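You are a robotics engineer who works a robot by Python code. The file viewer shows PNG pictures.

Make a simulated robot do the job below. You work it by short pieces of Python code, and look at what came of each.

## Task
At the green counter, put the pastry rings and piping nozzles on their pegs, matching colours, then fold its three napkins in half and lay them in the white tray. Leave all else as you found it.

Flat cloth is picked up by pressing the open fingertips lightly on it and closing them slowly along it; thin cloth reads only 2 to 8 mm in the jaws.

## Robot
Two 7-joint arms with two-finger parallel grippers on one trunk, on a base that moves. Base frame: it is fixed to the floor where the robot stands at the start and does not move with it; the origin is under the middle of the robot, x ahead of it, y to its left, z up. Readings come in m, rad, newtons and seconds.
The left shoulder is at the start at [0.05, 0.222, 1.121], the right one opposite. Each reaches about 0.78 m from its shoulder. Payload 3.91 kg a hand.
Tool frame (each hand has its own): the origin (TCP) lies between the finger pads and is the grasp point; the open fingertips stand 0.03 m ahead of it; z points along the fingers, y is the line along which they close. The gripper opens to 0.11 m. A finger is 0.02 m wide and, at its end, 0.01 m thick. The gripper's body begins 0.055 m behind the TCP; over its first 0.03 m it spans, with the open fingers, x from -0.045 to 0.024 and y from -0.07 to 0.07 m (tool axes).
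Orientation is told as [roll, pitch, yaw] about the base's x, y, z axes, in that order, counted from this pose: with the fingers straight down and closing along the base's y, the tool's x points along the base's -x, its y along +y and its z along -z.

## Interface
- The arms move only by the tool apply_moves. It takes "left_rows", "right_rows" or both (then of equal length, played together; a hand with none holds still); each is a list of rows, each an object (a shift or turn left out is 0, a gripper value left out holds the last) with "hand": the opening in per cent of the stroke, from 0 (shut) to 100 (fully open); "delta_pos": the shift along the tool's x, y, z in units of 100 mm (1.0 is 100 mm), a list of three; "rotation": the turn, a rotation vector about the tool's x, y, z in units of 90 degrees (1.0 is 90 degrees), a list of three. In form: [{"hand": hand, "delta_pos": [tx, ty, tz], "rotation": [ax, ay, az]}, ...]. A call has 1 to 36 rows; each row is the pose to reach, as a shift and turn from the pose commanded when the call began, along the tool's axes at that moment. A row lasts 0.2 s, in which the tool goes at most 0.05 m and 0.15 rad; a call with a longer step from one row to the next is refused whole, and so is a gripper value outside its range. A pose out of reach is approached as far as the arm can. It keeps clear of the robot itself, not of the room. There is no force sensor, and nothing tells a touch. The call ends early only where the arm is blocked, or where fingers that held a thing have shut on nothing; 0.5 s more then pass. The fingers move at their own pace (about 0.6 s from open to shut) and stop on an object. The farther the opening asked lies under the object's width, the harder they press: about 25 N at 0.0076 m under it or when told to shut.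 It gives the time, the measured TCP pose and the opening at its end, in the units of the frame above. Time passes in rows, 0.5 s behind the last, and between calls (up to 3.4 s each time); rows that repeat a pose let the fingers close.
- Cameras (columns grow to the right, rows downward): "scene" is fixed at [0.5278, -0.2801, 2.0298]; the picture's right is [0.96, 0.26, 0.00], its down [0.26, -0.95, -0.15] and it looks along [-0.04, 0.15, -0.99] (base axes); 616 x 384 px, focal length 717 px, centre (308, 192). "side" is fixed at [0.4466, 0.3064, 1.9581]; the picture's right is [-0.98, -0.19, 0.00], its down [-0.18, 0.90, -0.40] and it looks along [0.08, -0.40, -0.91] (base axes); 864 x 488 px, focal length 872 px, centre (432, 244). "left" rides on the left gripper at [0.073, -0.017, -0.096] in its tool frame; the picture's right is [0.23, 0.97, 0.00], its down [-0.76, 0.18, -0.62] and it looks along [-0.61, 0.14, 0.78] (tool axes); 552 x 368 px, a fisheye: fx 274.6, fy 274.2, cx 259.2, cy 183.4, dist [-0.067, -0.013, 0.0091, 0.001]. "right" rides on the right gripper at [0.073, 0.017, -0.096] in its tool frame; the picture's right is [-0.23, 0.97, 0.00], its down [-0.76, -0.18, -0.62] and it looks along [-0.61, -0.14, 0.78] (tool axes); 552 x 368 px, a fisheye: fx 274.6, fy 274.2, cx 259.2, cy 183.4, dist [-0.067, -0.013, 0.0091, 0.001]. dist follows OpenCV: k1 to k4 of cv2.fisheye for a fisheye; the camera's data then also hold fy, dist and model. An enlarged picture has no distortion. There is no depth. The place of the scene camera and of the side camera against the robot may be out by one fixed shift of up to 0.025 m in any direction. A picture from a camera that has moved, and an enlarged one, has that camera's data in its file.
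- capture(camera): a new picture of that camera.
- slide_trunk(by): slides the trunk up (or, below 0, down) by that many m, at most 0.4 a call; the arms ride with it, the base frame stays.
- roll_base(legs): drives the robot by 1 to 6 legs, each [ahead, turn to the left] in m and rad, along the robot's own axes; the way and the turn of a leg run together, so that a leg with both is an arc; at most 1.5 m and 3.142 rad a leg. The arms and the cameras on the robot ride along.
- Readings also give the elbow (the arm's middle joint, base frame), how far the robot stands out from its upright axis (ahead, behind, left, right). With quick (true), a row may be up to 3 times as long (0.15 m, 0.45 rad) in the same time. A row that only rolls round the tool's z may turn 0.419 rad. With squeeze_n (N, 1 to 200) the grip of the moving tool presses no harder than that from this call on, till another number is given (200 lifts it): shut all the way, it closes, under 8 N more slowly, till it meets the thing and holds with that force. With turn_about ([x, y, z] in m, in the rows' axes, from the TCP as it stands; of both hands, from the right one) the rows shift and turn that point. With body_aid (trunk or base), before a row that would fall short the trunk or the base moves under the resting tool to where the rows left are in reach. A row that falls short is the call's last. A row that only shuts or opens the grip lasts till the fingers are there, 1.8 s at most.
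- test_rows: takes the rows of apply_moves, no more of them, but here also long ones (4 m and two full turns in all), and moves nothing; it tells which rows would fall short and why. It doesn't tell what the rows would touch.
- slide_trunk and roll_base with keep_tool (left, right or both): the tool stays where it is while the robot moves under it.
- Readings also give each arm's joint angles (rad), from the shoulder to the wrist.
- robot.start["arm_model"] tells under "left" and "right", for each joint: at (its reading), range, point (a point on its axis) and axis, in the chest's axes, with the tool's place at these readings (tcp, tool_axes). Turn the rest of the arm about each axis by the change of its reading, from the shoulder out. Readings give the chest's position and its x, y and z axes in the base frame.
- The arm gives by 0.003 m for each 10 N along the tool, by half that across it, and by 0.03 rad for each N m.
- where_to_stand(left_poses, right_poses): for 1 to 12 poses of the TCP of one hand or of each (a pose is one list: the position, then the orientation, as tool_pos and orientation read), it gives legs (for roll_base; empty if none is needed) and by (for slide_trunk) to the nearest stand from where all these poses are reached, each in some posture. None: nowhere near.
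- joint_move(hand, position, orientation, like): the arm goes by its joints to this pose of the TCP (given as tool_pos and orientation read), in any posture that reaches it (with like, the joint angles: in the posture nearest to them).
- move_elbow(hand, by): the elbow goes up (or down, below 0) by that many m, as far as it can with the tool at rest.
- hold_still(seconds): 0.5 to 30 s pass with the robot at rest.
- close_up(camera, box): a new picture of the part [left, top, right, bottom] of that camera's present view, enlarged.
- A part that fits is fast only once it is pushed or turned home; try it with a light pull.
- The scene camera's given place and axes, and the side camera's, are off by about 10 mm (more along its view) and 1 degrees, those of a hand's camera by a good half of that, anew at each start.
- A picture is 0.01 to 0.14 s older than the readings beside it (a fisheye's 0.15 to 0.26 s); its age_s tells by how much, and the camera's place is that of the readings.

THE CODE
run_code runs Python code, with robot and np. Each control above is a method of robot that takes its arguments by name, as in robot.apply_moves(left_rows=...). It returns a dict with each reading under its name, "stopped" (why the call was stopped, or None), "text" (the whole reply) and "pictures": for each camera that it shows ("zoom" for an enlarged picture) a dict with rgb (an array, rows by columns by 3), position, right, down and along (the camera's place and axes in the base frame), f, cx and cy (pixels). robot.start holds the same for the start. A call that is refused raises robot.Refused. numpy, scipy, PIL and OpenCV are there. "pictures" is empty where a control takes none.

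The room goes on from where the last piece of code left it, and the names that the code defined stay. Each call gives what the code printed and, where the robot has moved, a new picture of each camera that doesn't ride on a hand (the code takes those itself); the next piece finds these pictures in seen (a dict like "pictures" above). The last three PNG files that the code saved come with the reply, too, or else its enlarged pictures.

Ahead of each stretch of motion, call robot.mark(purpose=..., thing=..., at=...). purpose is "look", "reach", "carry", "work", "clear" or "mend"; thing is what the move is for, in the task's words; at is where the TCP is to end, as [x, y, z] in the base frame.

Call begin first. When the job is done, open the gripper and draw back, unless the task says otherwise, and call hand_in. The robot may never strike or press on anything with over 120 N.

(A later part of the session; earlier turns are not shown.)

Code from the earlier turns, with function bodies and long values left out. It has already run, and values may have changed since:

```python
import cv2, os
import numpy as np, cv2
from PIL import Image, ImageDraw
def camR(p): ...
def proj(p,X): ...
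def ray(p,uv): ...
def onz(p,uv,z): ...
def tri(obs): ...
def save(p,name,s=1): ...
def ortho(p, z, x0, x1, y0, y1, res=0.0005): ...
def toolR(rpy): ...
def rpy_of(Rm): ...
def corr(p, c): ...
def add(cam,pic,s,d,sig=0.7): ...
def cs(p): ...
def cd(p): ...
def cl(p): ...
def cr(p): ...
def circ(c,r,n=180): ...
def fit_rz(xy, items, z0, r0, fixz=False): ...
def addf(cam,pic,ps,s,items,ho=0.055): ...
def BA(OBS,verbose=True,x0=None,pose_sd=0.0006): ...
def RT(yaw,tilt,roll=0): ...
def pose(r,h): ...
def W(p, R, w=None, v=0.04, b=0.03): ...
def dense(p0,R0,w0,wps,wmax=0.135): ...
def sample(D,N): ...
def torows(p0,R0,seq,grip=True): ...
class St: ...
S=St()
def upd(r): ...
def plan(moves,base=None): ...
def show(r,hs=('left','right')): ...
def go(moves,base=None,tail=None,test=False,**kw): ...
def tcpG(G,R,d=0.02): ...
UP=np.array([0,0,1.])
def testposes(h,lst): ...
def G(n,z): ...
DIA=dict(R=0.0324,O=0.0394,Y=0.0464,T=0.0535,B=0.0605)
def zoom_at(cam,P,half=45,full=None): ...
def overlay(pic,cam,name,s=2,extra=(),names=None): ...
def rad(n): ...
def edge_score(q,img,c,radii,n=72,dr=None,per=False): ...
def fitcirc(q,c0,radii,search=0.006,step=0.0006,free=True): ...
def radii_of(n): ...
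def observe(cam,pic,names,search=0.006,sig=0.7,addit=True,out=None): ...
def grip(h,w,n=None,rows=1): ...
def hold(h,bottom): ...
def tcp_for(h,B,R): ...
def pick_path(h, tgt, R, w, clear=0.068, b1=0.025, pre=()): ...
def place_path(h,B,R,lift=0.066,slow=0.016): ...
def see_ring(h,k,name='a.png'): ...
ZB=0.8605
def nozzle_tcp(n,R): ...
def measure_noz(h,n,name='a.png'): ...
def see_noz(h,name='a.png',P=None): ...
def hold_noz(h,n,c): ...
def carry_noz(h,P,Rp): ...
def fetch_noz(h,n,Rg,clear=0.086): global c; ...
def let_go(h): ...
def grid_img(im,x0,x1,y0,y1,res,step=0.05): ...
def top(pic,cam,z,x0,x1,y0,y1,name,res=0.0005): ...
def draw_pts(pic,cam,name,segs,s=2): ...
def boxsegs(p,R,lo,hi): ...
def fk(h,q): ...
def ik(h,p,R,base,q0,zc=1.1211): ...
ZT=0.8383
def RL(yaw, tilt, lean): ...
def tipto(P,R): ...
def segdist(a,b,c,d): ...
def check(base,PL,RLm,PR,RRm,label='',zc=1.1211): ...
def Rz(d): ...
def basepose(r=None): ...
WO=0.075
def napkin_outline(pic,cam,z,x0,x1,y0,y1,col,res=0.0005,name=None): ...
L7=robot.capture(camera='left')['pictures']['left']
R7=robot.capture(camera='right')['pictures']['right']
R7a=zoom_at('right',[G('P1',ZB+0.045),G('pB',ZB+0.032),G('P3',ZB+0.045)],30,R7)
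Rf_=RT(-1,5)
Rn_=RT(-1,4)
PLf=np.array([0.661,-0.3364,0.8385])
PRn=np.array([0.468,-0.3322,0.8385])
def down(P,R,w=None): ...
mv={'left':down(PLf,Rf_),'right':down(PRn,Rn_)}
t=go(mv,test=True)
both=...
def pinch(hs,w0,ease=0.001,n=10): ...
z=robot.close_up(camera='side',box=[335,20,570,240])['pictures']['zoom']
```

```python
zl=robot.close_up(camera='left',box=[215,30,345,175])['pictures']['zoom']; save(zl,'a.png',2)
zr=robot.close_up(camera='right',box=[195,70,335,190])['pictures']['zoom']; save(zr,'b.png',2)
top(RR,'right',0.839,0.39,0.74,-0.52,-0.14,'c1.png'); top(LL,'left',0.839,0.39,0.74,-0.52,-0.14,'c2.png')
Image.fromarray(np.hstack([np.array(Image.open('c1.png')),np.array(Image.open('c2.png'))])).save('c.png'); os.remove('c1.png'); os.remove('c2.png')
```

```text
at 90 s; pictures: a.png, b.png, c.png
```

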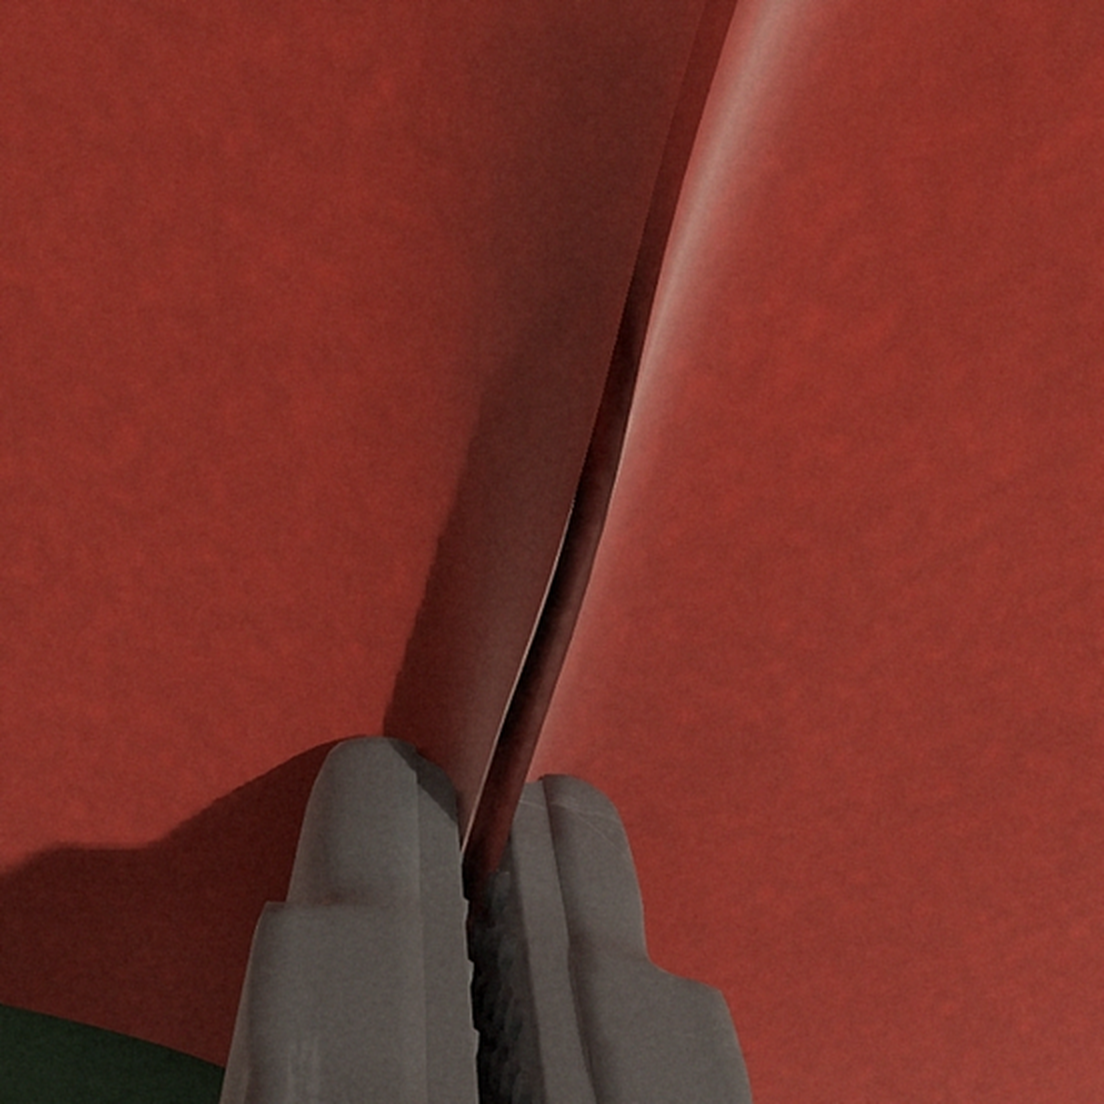

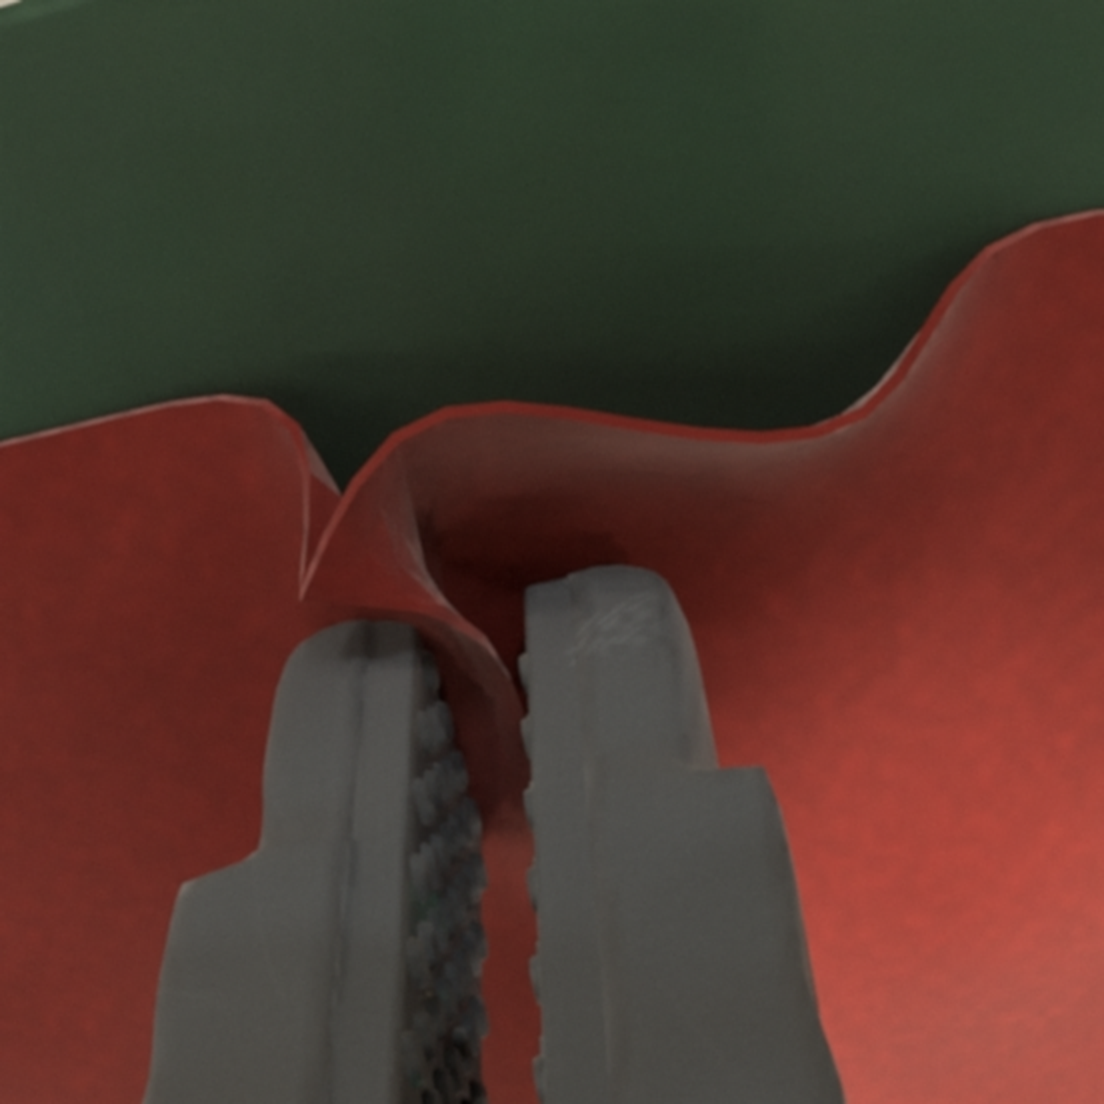

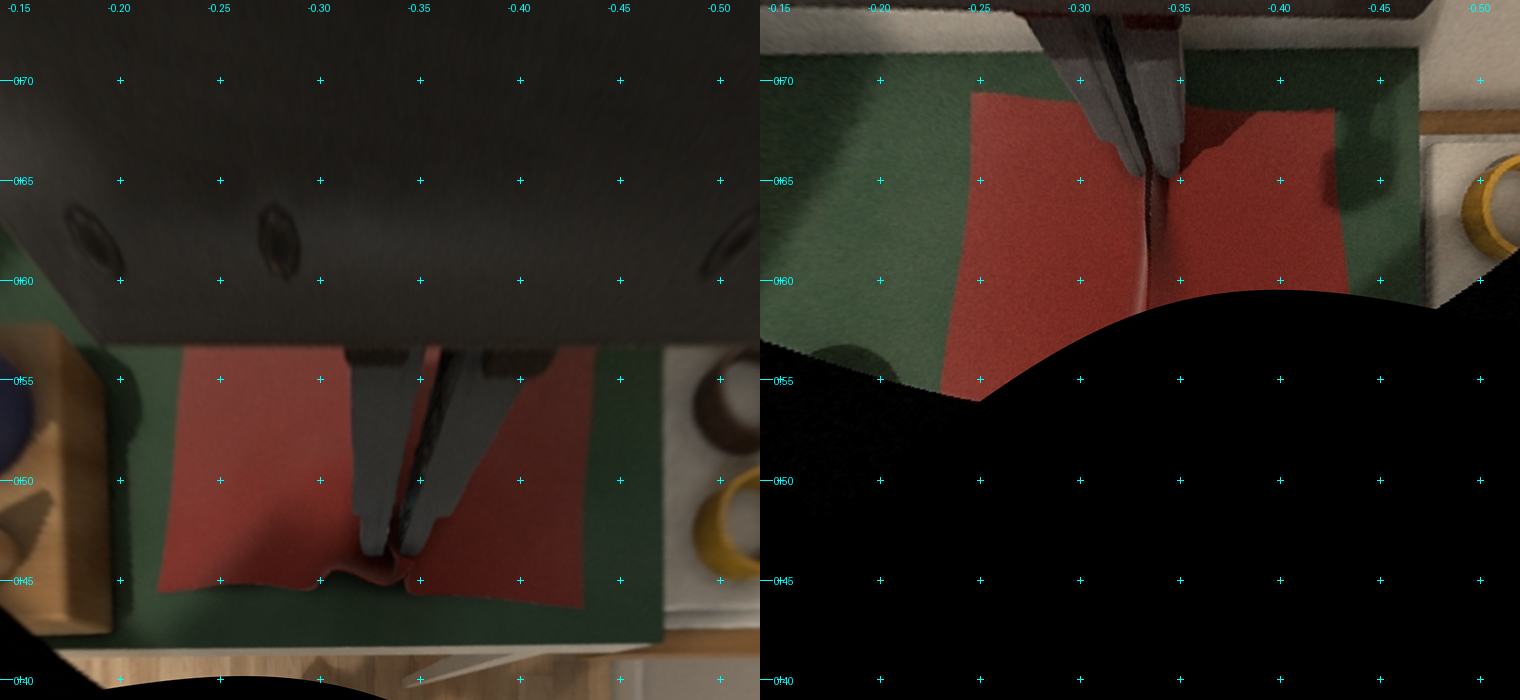

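```python
base=dict(S.cmd)
mv={'left':[W(base['left'][0]+np.array([-0.006,0,0.085]),base['left'][1],v=0.014)],'right':[W(base['right'][0]+np.array([-0.006,0,0.085]),base['right'][1],v=0.014)]}
robot.mark(purpose='work',thing='red napkin',at=list(mv['left'][0]['p']))
r=go(mv,base=base); both()
z=robot.close_up(camera='side',box=[335,20,570,240])['pictures']['zoom']; save(z,'b.png',1.5)
```

```text
left 7 rows; off by mm [-0.2 -0.6 -0.1] deg [ 0.18  0.3  -0.19]
right 7 rows; off by mm [-0.3 -0.   0.3] deg [-0.23 -0.06  0.07]
left t 91.6 pos [0.6521, -0.337, 0.9543] rpy [ 0.2 -4.7 -1.2] w 0.0025 q [1.717, 0.218, -1.782, 1.028, 1.705, -1.485, 1.44] elbow [0.584, -0.054, 1.161]
right t 91.6 pos [0.4595, -0.3322, 0.9547] rpy [-0.2 -4.1 -0.9] w 0.002 q [1.829, 0.361, -1.801, 1.766, -1.407, 1.34, -2.426] elbow [0.214, -0.497, 1.191]
at 92 s; pictures: scene, side, a.png, b.png
```

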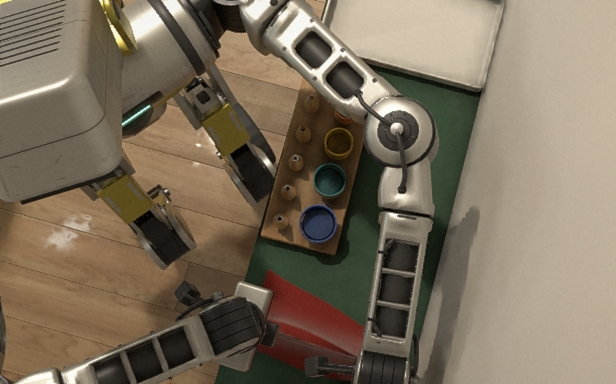

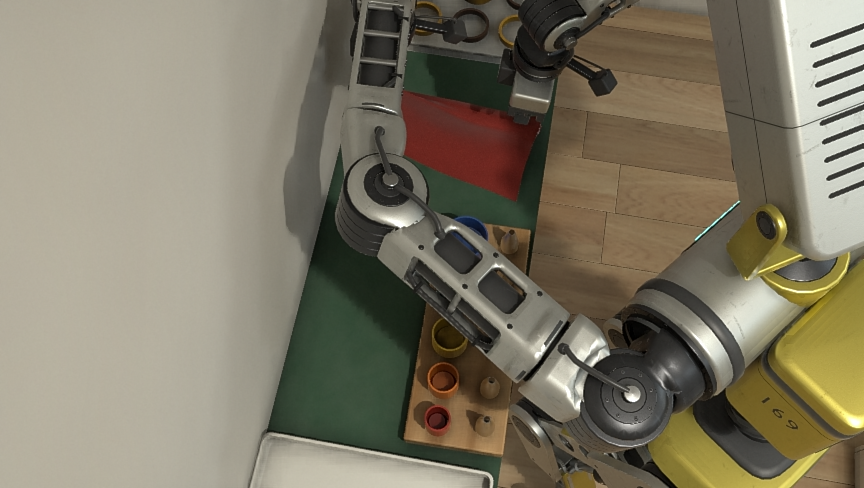

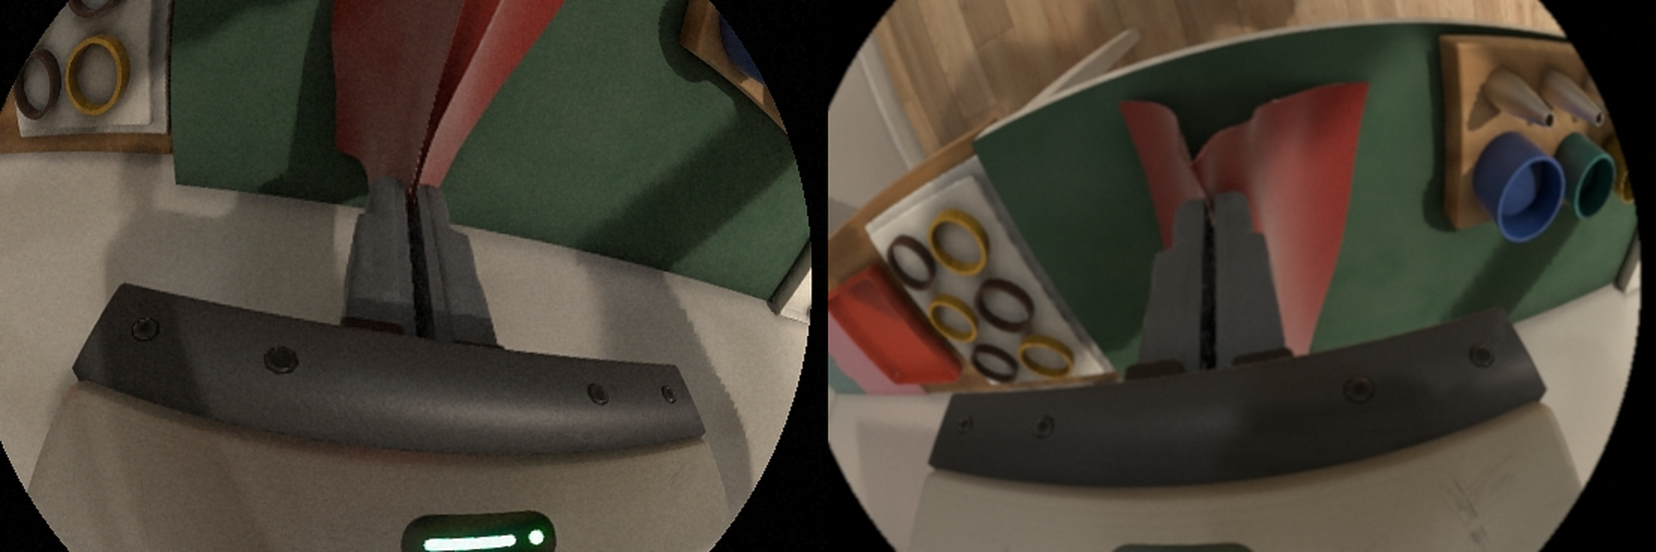

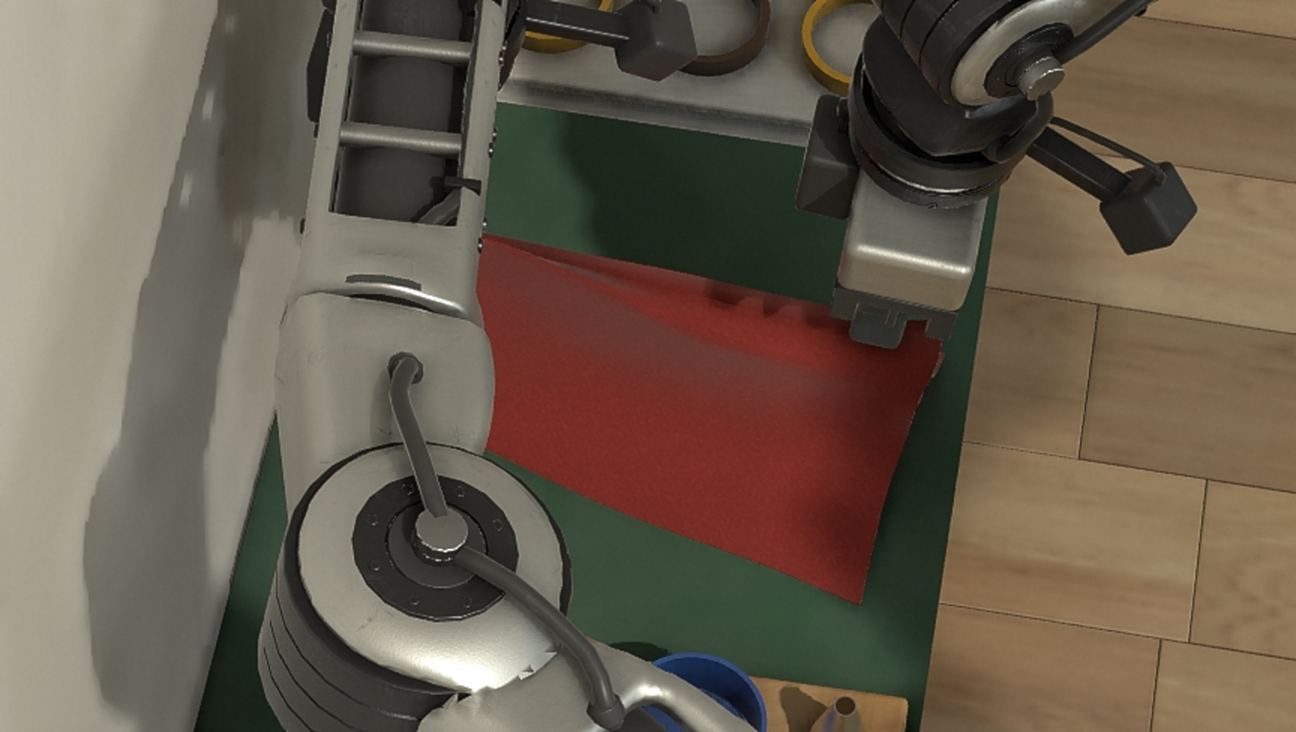

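```python
base=dict(S.cmd)
mv={h:[W(base[h][0]+np.array([-0.025,0,0.135]),base[h][1],v=0.025)] for h in base}
robot.mark(purpose='carry',thing='red napkin',at=list(mv['left'][0]['p']))
r=go(mv,base=base); both()
zs=robot.close_up(camera='side',box=[335,0,600,220])['pictures']['zoom']; save(zs,'b.png',1.5)
zr=robot.close_up(camera='right',box=[170,0,370,170])['pictures']['zoom']; save(zr,'c.png',2)
```

```text
left 7 rows; off by mm [ 0.  -0.2  0.4] deg [ 0.18  0.3  -0.19]
right 7 rows; off by mm [ 0.3 -0.3  0.5] deg [-0.23 -0.06  0.01]
left t 93.4 pos [0.6273, -0.3366, 1.0898] rpy [ 0.2 -4.7 -1.2] w 0.0025 q [1.936, 0.168, -1.686, 0.958, 1.813, -1.726, 1.431] elbow [0.563, -0.057, 1.226]
right t 93.4 pos [0.4351, -0.3325, 1.0899] rpy [-0.2 -4.1 -1. ] w 0.002 q [2.054, 0.415, -1.628, 1.733, -1.159, 1.581, -2.475] elbow [0.183, -0.491, 1.252]
at 94 s; pictures: scene, side, a.png, b.png, c.png
```

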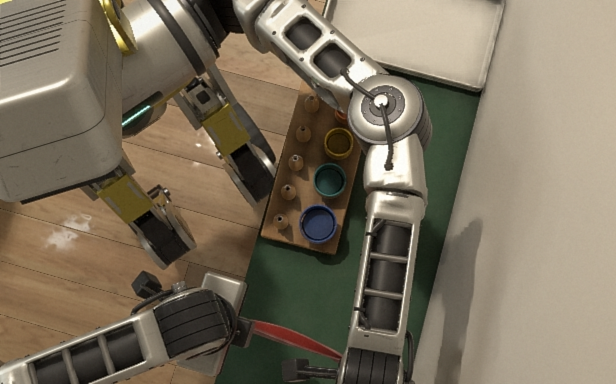

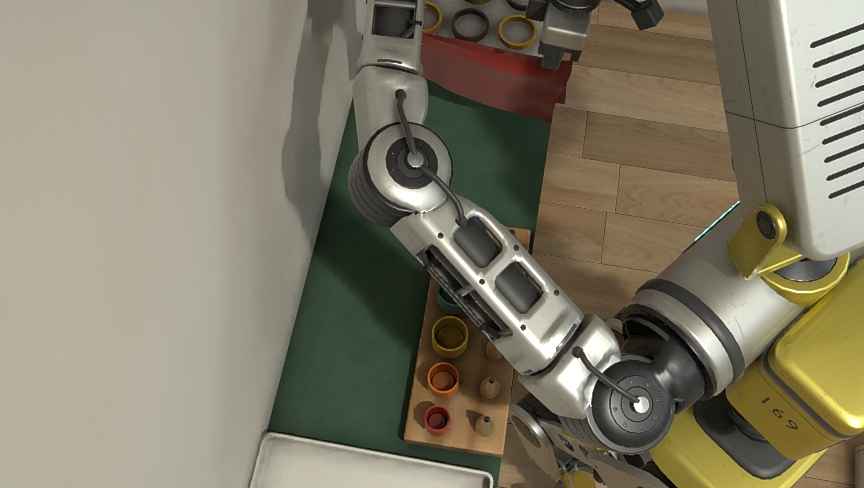

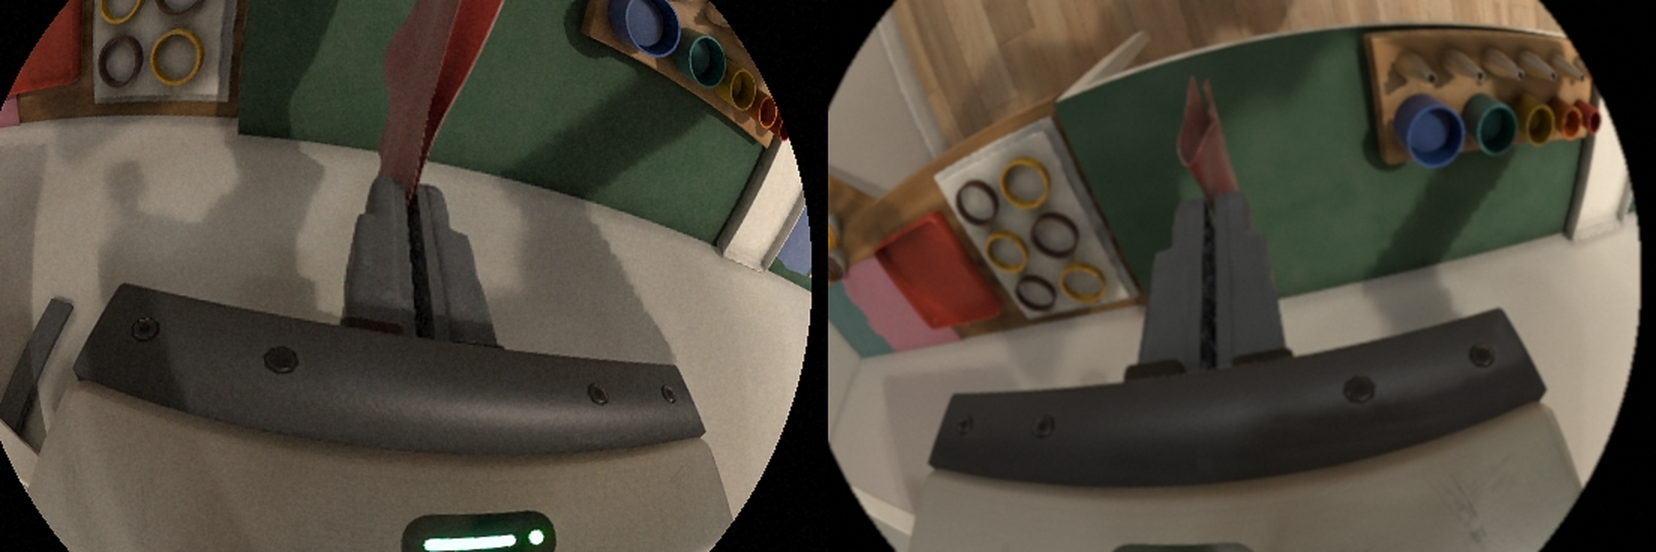

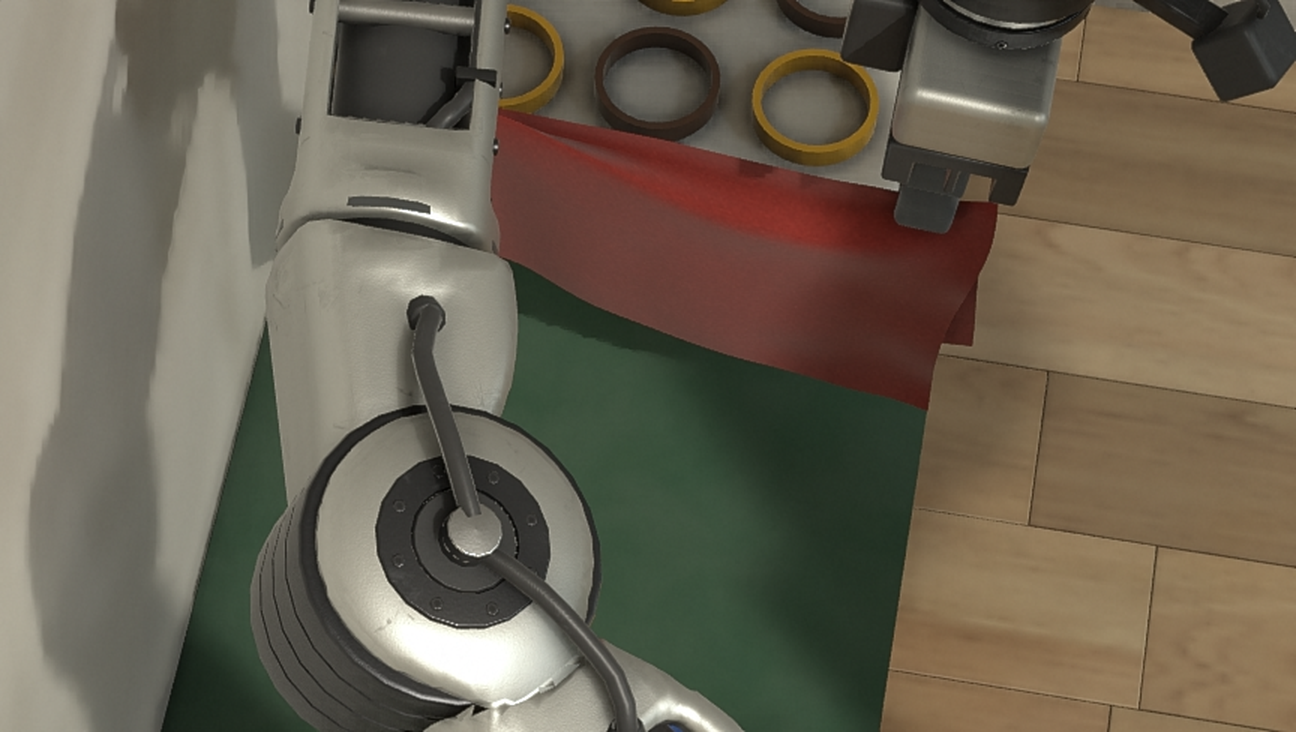

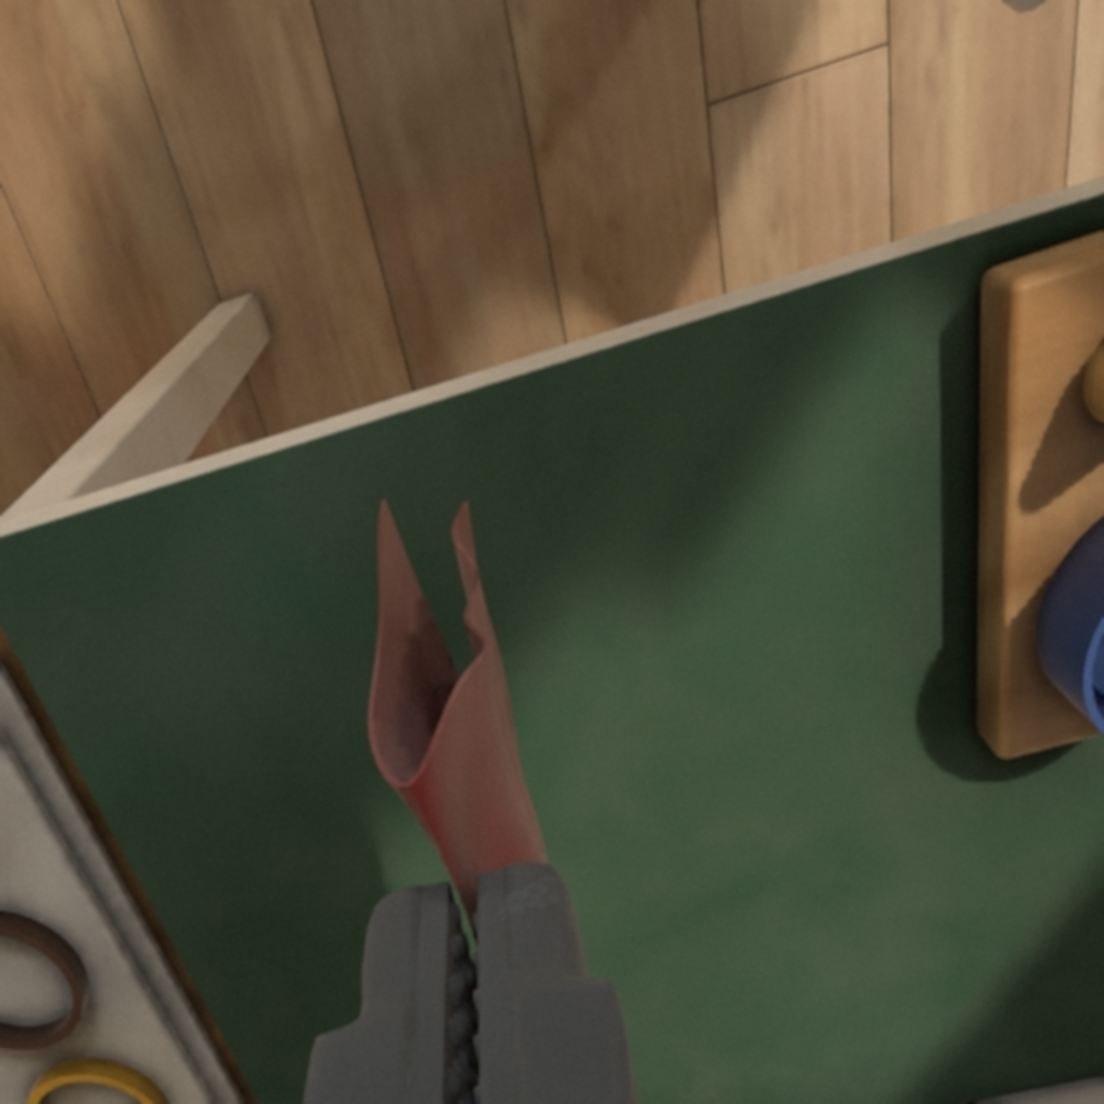

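```python
for nm,a,b in [('+y corner',(926,409),(465,502)),('-y corner',(973,346),(384,500)),('fold end',(996,204),(405,787))]:
    print(nm,tri([(cd(zs),np.array(a)/1.5),(cr(zr),np.array(b)/2)]))
def ony(p,uv,y):
    d=ray(p,uv); o=p['position']; return o+d*(y-o[1])/d[1]
for uv in [(926,409),(740,358),(600,310),(515,260)]: print([np.round(ony(cd(zs),np.array(uv)/1.5,y),3) for y in (-0.333,-0.325)])
zl=robot.close_up(camera='left',box=[220,0,380,160])['pictures']['zoom']; save(zl,'a.png',2)
zc_=robot.close_up(camera='scene',box=[220,290,380,384])['pictures']['zoom']; save(zc_,'b.png',2)
for b in [(0.15,0.42,-30),(0.15,0.44,-35),(0.16,0.45,-35)]:
    check(b,(0.661,0.16,0.96),RL(0,10,0),(0.467,0.16,0.96),RL(0,6,0),'tray first touch')
    check(b,(0.661,0.27,0.853),RL(0,10,30),(0.467,0.27,0.853),RL(0,6,30),'tray end')
    check(b,(0.652,0.45,ZT),RT(0,6),(0.458,0.45,ZT),RT(0,5),'blue pick')
```

```text
+y corner (array([ 0.42169444, -0.32878856,  0.92500193]), [np.float64(0.0004925658986839591), np.float64(0.0004925658986839943)])
-y corner (array([ 0.40879234, -0.34057253,  0.95857121]), [np.float64(7.238917609052903e-05), np.float64(7.238917609052695e-05)])
fold end (array([ 0.41335889, -0.33503944,  1.06126888]), [np.float64(7.359603594134614e-05), np.float64(7.359603594125356e-05)])
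[array([ 0.422, -0.333,  0.919]), array([ 0.422, -0.325,  0.931])]
[array([ 0.501, -0.333,  0.935]), array([ 0.5  , -0.325,  0.947])]
[array([ 0.559, -0.333,  0.953]), array([ 0.558, -0.325,  0.966])]
[array([ 0.594, -0.333,  0.979]), array([ 0.592, -0.325,  0.991])]
tray first touch (0.15, 0.42, -30) err 0.000 0.000 gap 0.173 
   L [ 1.82  0.06 -1.85  0.98  1.76 -1.47  1.41] elbow [0.55 0.44 1.19] 
   R [ 1.89  0.53 -1.73  1.92 -1.4   1.41 -2.3 ] elbow [ 0.24 -0.04  1.2 ]
tray end (0.15, 0.42, -30) err 0.000 0.000 gap 0.178 
   L [ 1.61  0.81 -1.88  1.83  1.29 -0.77  1.71] elbow [0.6  0.65 1.12] 
   R [ 1.64 -0.17 -1.88  1.73 -1.76  1.73 -1.79] elbow [0.37 0.12 1.14]
blue pick (0.15, 0.42, -30) err 0.000 0.000 gap 0.186 
   L [ 1.7   1.05 -1.95  1.97  1.42 -1.29  1.46] elbow [0.57 0.72 1.13] 
   R [ 1.51 -0.35 -1.74  1.59 -1.72  1.41 -1.7 ] elbow [0.38 0.17 1.1 ]
tray first touch (0.15, 0.44, -35) err 0.000 0.000 gap 0.174 
   L [ 1.83  0.13 -1.86  1.01  1.75 -1.48  1.45] elbow [0.57 0.44 1.19] 
   R [ 1.87  0.45 -1.73  1.82 -1.38  1.4  -2.41] elbow [ 0.22 -0.02  1.2 ]
tray end (0.15, 0.44, -35) err 0.000 0.000 gap 0.178 
   L [ 1.61  0.88 -1.89  1.86  1.24 -0.79  1.79] elbow [0.61 0.66 1.12] 
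   R [ 1.64 -0.19 -1.88  1.7  -1.79  1.71 -1.88] elbow [0.34 0.13 1.14]
blue pick (0.15, 0.44, -35) err 0.000 0.000 gap 0.188 
   L [ 1.71  1.13 -1.96  2.01  1.4  -1.3   1.52] elbow [0.59 0.73 1.13] 
   R [ 1.4  -0.35 -1.67  1.58 -1.82  1.51 -1.8 ] elbow [0.35 0.17 1.07]
tray first touch (0.16, 0.45, -35) err 0.000 0.000 gap 0.175 
   L [ 1.82  0.09 -1.86  0.98  1.75 -1.48  1.47] elbow [0.57 0.44 1.19] 
   R [ 1.88  0.5  -1.74  1.86 -1.38  1.4  -2.42] elbow [ 0.21 -0.01  1.2 ]
tray end (0.16, 0.45, -35) err 0.000 0.000 gap 0.178 
   L [ 1.6   0.85 -1.88  1.87  1.21 -0.8   1.84] elbow [0.62 0.66 1.12] 
   R [ 1.64 -0.15 -1.88  1.76 -1.81  1.71 -1.86] elbow [0.35 0.12 1.14]
blue pick (0.16, 0.45, -35) err 0.000 0.000 gap 0.189 
   L [ 1.7   1.1  -1.95  2.03  1.4  -1.3   1.57] elbow [0.6  0.73 1.13] 
   R [ 1.64 -0.35 -1.82  1.65 -1.61  1.28 -1.74] elbow [0.37 0.18 1.14]
at 94 s; pictures: a.png, b.png
```

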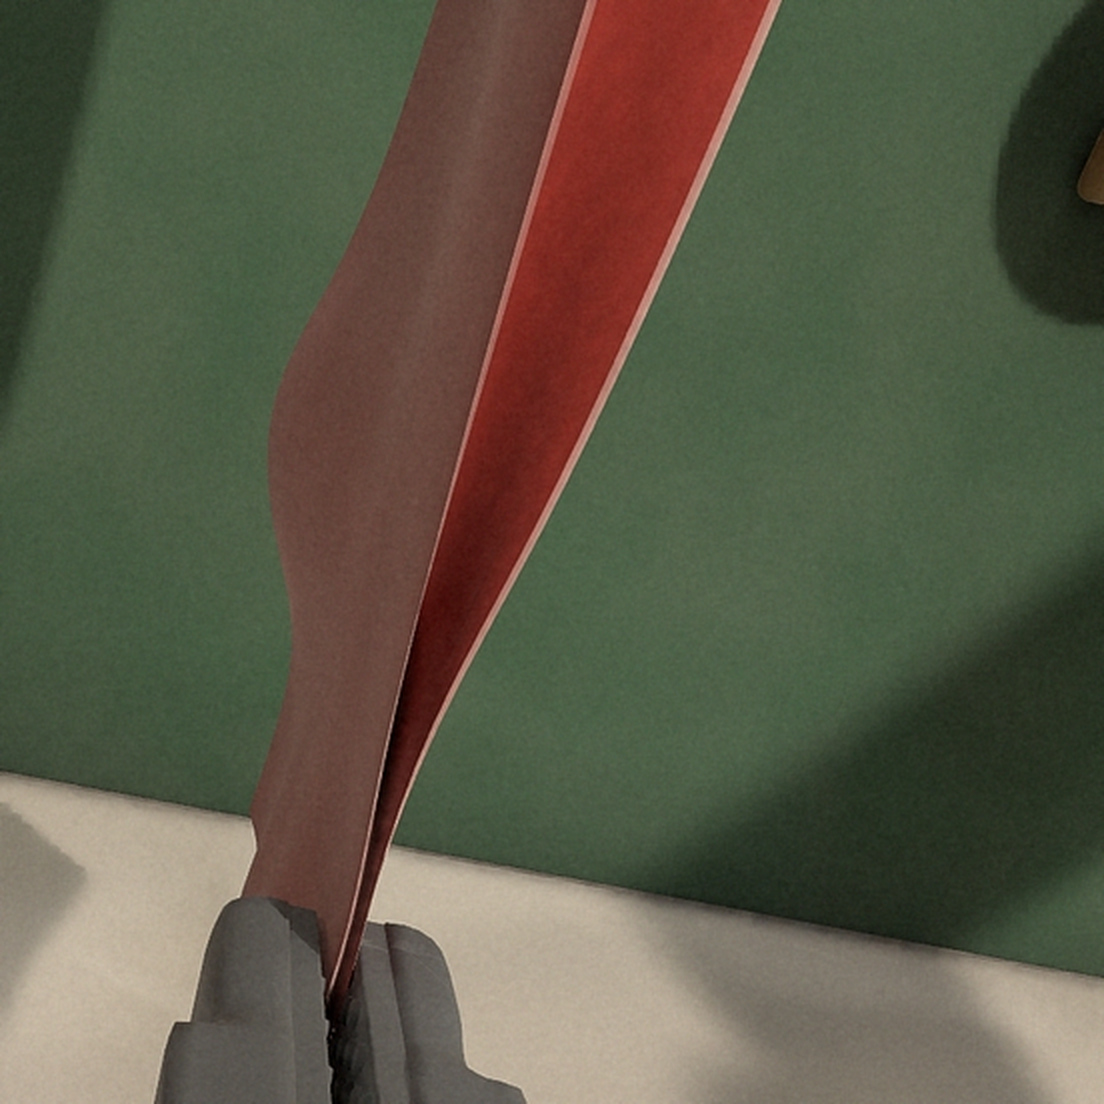

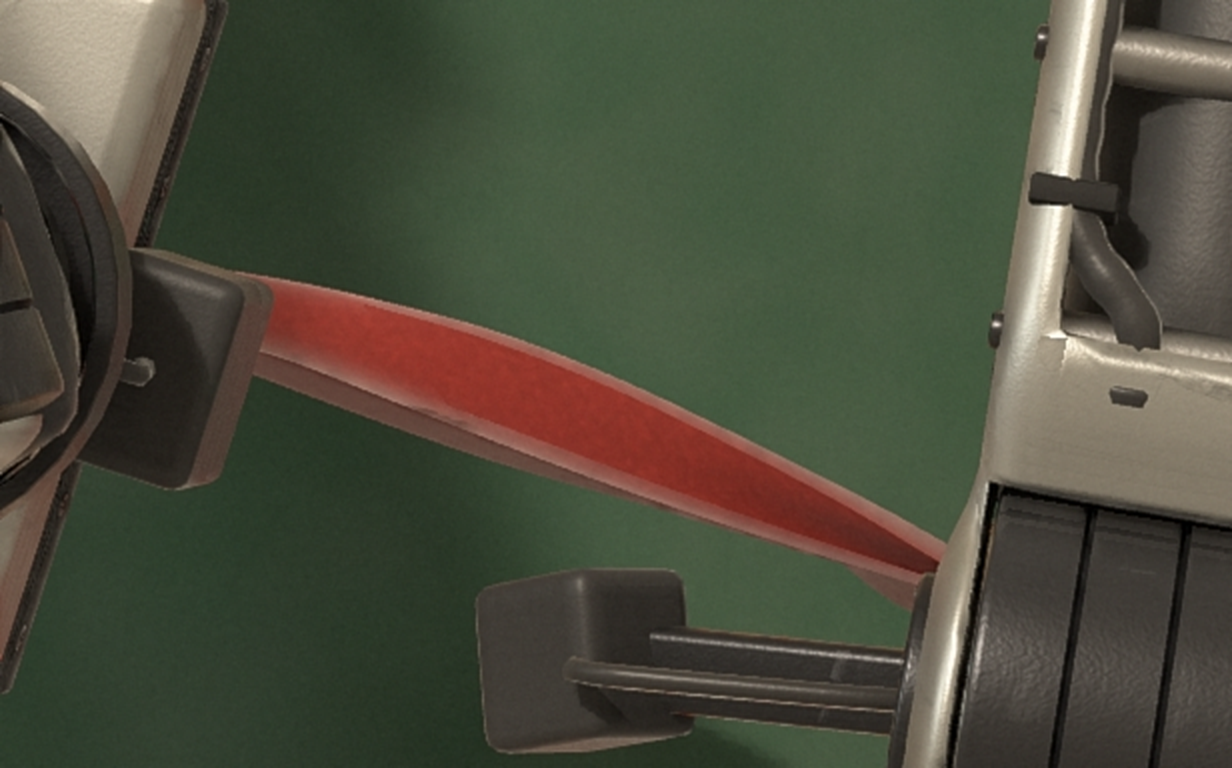

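```python
for b in [(0.15,0.46,-28),(0.15,0.47,-30)]:
    check(b,(0.659,0.16,0.98),RL(0,10,8),(0.466,0.16,0.98),RL(0,6,8),'tray first touch')
    check(b,(0.659,0.265,0.856),RL(0,10,25),(0.466,0.265,0.856),RL(0,6,25),'tray end')
    check(b,(0.652,0.45,ZT),RT(0,6),(0.458,0.45,ZT),RT(0,5),'blue pick')
    check((b[0],b[1],36),(0.553,0.819,ZT),RT(90,2),(0.553,0.625,ZT),RT(90,2),'yellow side by side')
o,th=basepose()
for h in ('left','right'):
    rel=Rz(-th)@(S.pose[h][0]-o); print(h,rel,'would be at',Rz(-29)@rel+[0.15,0.465,o[2]])
```

```text
tray first touch (0.15, 0.46, -28) err 0.000 0.000 gap 0.169 
   L [ 1.84 -0.06 -1.85  0.83  1.82 -1.37  1.36] elbow [0.53 0.47 1.19] 
   R [ 1.94  0.6  -1.74  1.94 -1.44  1.53 -2.32] elbow [ 0.23 -0.01  1.21]
tray end (0.15, 0.46, -28) err 0.000 0.000 gap 0.177 
   L [ 1.63  0.56 -1.87  1.63  1.38 -0.87  1.7 ] elbow [0.6  0.63 1.13] 
   R [ 1.66  0.07 -1.87  1.88 -1.79  1.66 -1.84] elbow [0.35 0.1  1.14]
blue pick (0.15, 0.46, -28) err 0.000 0.000 gap 0.187 
   L [ 1.67  0.86 -1.92  1.86  1.45 -1.29  1.5 ] elbow [0.58 0.72 1.14] 
   R [ 1.65 -0.22 -1.83  1.72 -1.62  1.27 -1.68] elbow [0.38 0.18 1.14]
yellow side by side (0.15, 0.46, 36) err 0.000 0.000 gap 0.194 
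   L [ 1.63  0.17 -1.92  1.12  1.74 -1.31  1.86] elbow [0.28 0.87 1.13] 
   R [ 1.67  0.56 -1.9   1.82 -1.57  1.25 -2.84] elbow [0.62 0.35 1.14]
tray first touch (0.15, 0.47, -30) err 0.000 0.000 gap 0.170 
   L [ 1.84 -0.04 -1.85  0.82  1.82 -1.37  1.37] elbow [0.54 0.47 1.19] 
   R [ 1.93  0.57 -1.74  1.9  -1.45  1.52 -2.37] elbow [0.22 0.   1.21]
tray end (0.15, 0.47, -30) err 0.000 0.000 gap 0.177 
   L [ 1.63  0.58 -1.87  1.64  1.37 -0.87  1.73] elbow [0.6  0.63 1.13] 
   R [ 1.66  0.07 -1.87  1.86 -1.8   1.65 -1.88] elbow [0.34 0.1  1.14]
blue pick (0.15, 0.47, -30) err 0.000 0.000 gap 0.188 
   L [ 1.68  0.88 -1.92  1.87  1.45 -1.29  1.53] elbow [0.59 0.72 1.14] 
   R [ 1.65 -0.22 -1.83  1.72 -1.62  1.27 -1.72] elbow [0.37 0.18 1.14]
yellow side by side (0.15, 0.47, 36) err 0.000 0.000 gap 0.194 
   L [ 1.63  0.16 -1.92  1.14  1.74 -1.31  1.89] elbow [0.28 0.88 1.13] 
   R [ 1.67  0.59 -1.91  1.86 -1.58  1.25 -2.83] elbow [0.62 0.35 1.14]
left [ 0.55161558  0.07290602 -0.0326    ] would be at [0.6677994 0.2613365 1.0898   ]
right [ 0.39827325 -0.04304128 -0.0325    ] would be at [0.4774708  0.23426855 1.0899    ]
at 94 s; pictures: none, as the robot has not moved
```

```python
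o,th=basepose()
robot.mark(purpose='carry',thing='red napkin',at=[0.655,0.2,1.09])
r=robot.roll_base(legs=[[0,float(np.radians(-90-th))],[float(-(0.465-o[1])),0]]); upd(r); print(r['text']); print(basepose()); both()
```

```text
t: 99.3
left_tool_pos: [0.567, -0.4192, 1.0894]
left_orientation: [-0.004, -0.082, -0.202]
left_width: 0.0025
left_joint angles: [1.936, 0.176, -1.684, 0.97, 1.813, -1.719, 1.44]
left_elbow: [0.557, -0.132, 1.226]
right_tool_pos: [0.3785, -0.3802, 1.0895]
right_orientation: [-0.003, -0.072, -0.202]
right_width: 0.002
right_joint angles: [2.054, 0.415, -1.63, 1.735, -1.159, 1.581, -2.475]
right_elbow: [0.101, -0.49, 1.252]
trunk travel left (down, up): [-0.364, 0.118]
robot x, y, heading: [0.147, -0.0528, -0.858]
stands out: [0.6, 0.29, 0.32, 0.38]
chest position: [0.1493, -0.0517, 1.1224]
chest axes: [[0.6563, -0.7545, 0.0], [0.7545, 0.6563, -0.0001], [0.0, 0.0001, 1.0]]
stopped in leg 1: the robot was blocked (the scanner: something stands in an arm's way); the commanded pose is now the measured one
(array([ 0.1493, -0.0517,  1.1224]), np.float64(-48.98170201172575))
at 99 s; pictures: scene, side, a.png
```

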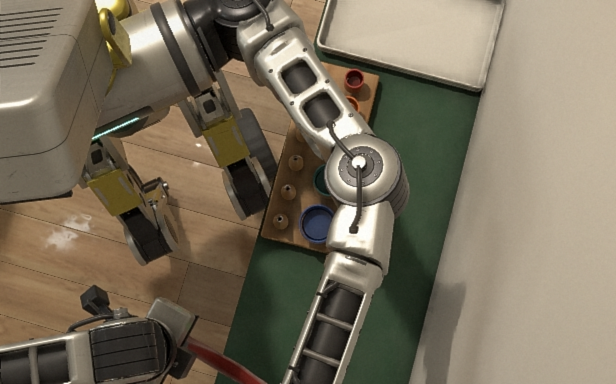

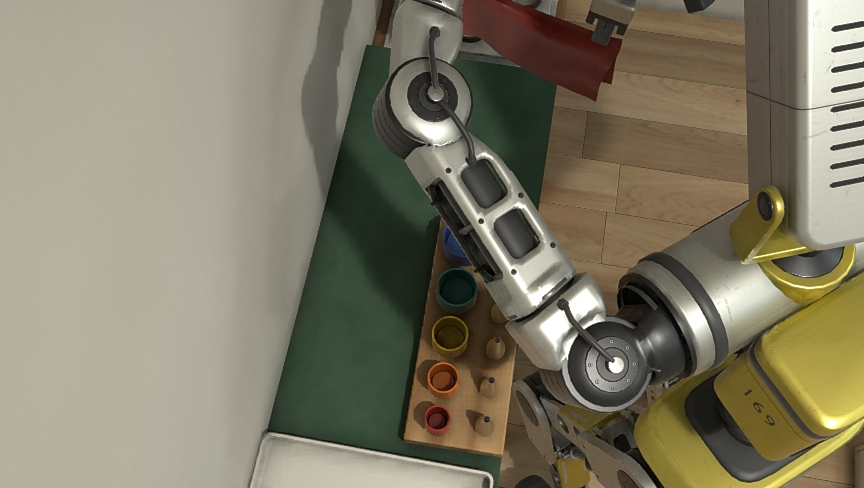

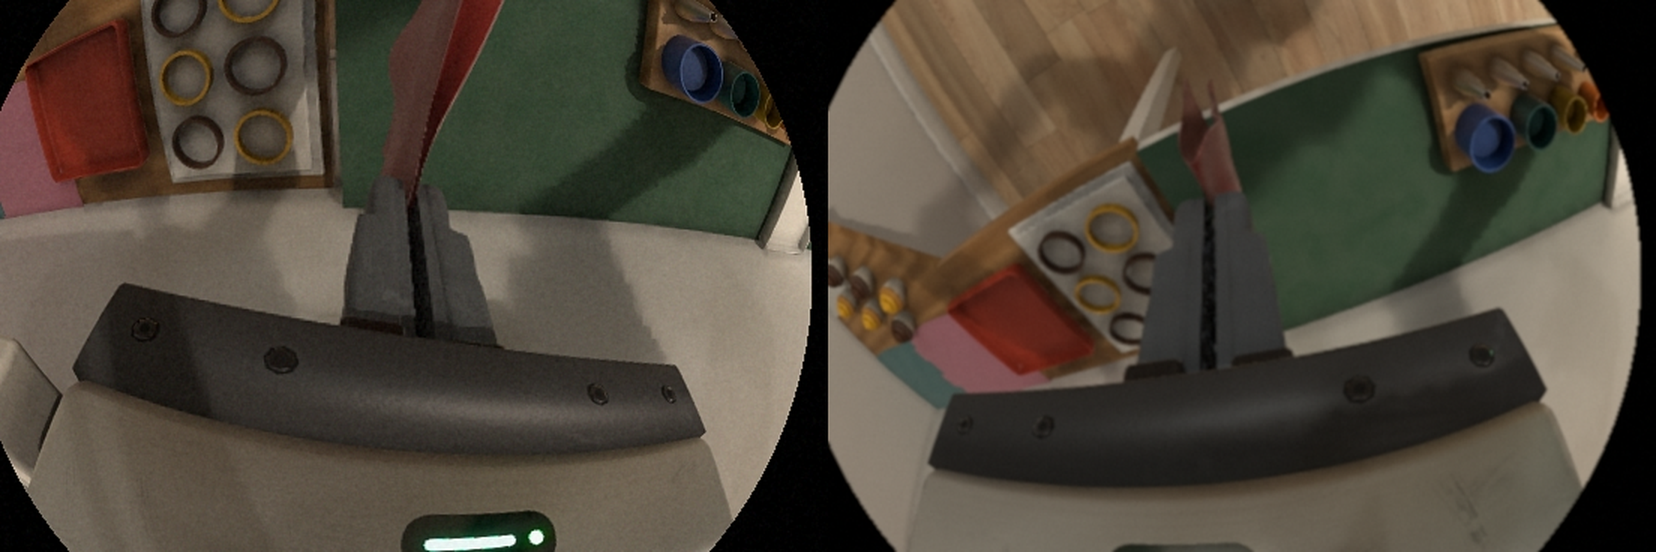

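```python
zz=robot.close_up(camera='left',box=[0,190,120,368])['pictures']['zoom']; save(zz,'a.png',2)
save(LL,'b.png',2.2)
q=cl(LL)
for uv in [(10,228),(40,266),(30,300),(20,322)]:
    d=ray(q,uv); print(uv,'dir',np.round(d,3),'at wall',np.round(q['position']+d*(0.72-q['position'][0])/d[0],3))
print(q['position'])
```

```text
(10, 228) dir [ 0.497 -0.819 -0.286] at wall [ 0.72  -0.801  1.048]
(40, 266) dir [ 0.637 -0.729 -0.25 ] at wall [ 0.72  -0.685  1.09 ]
(30, 300) dir [ 0.659 -0.743 -0.116] at wall [ 0.72  -0.682  1.14 ]
(20, 322) dir [ 0.653 -0.757 -0.017] at wall [ 0.72  -0.689  1.174]
[ 0.49140628 -0.42399176  1.17984727]
at 99 s; pictures: a.png, b.png
```

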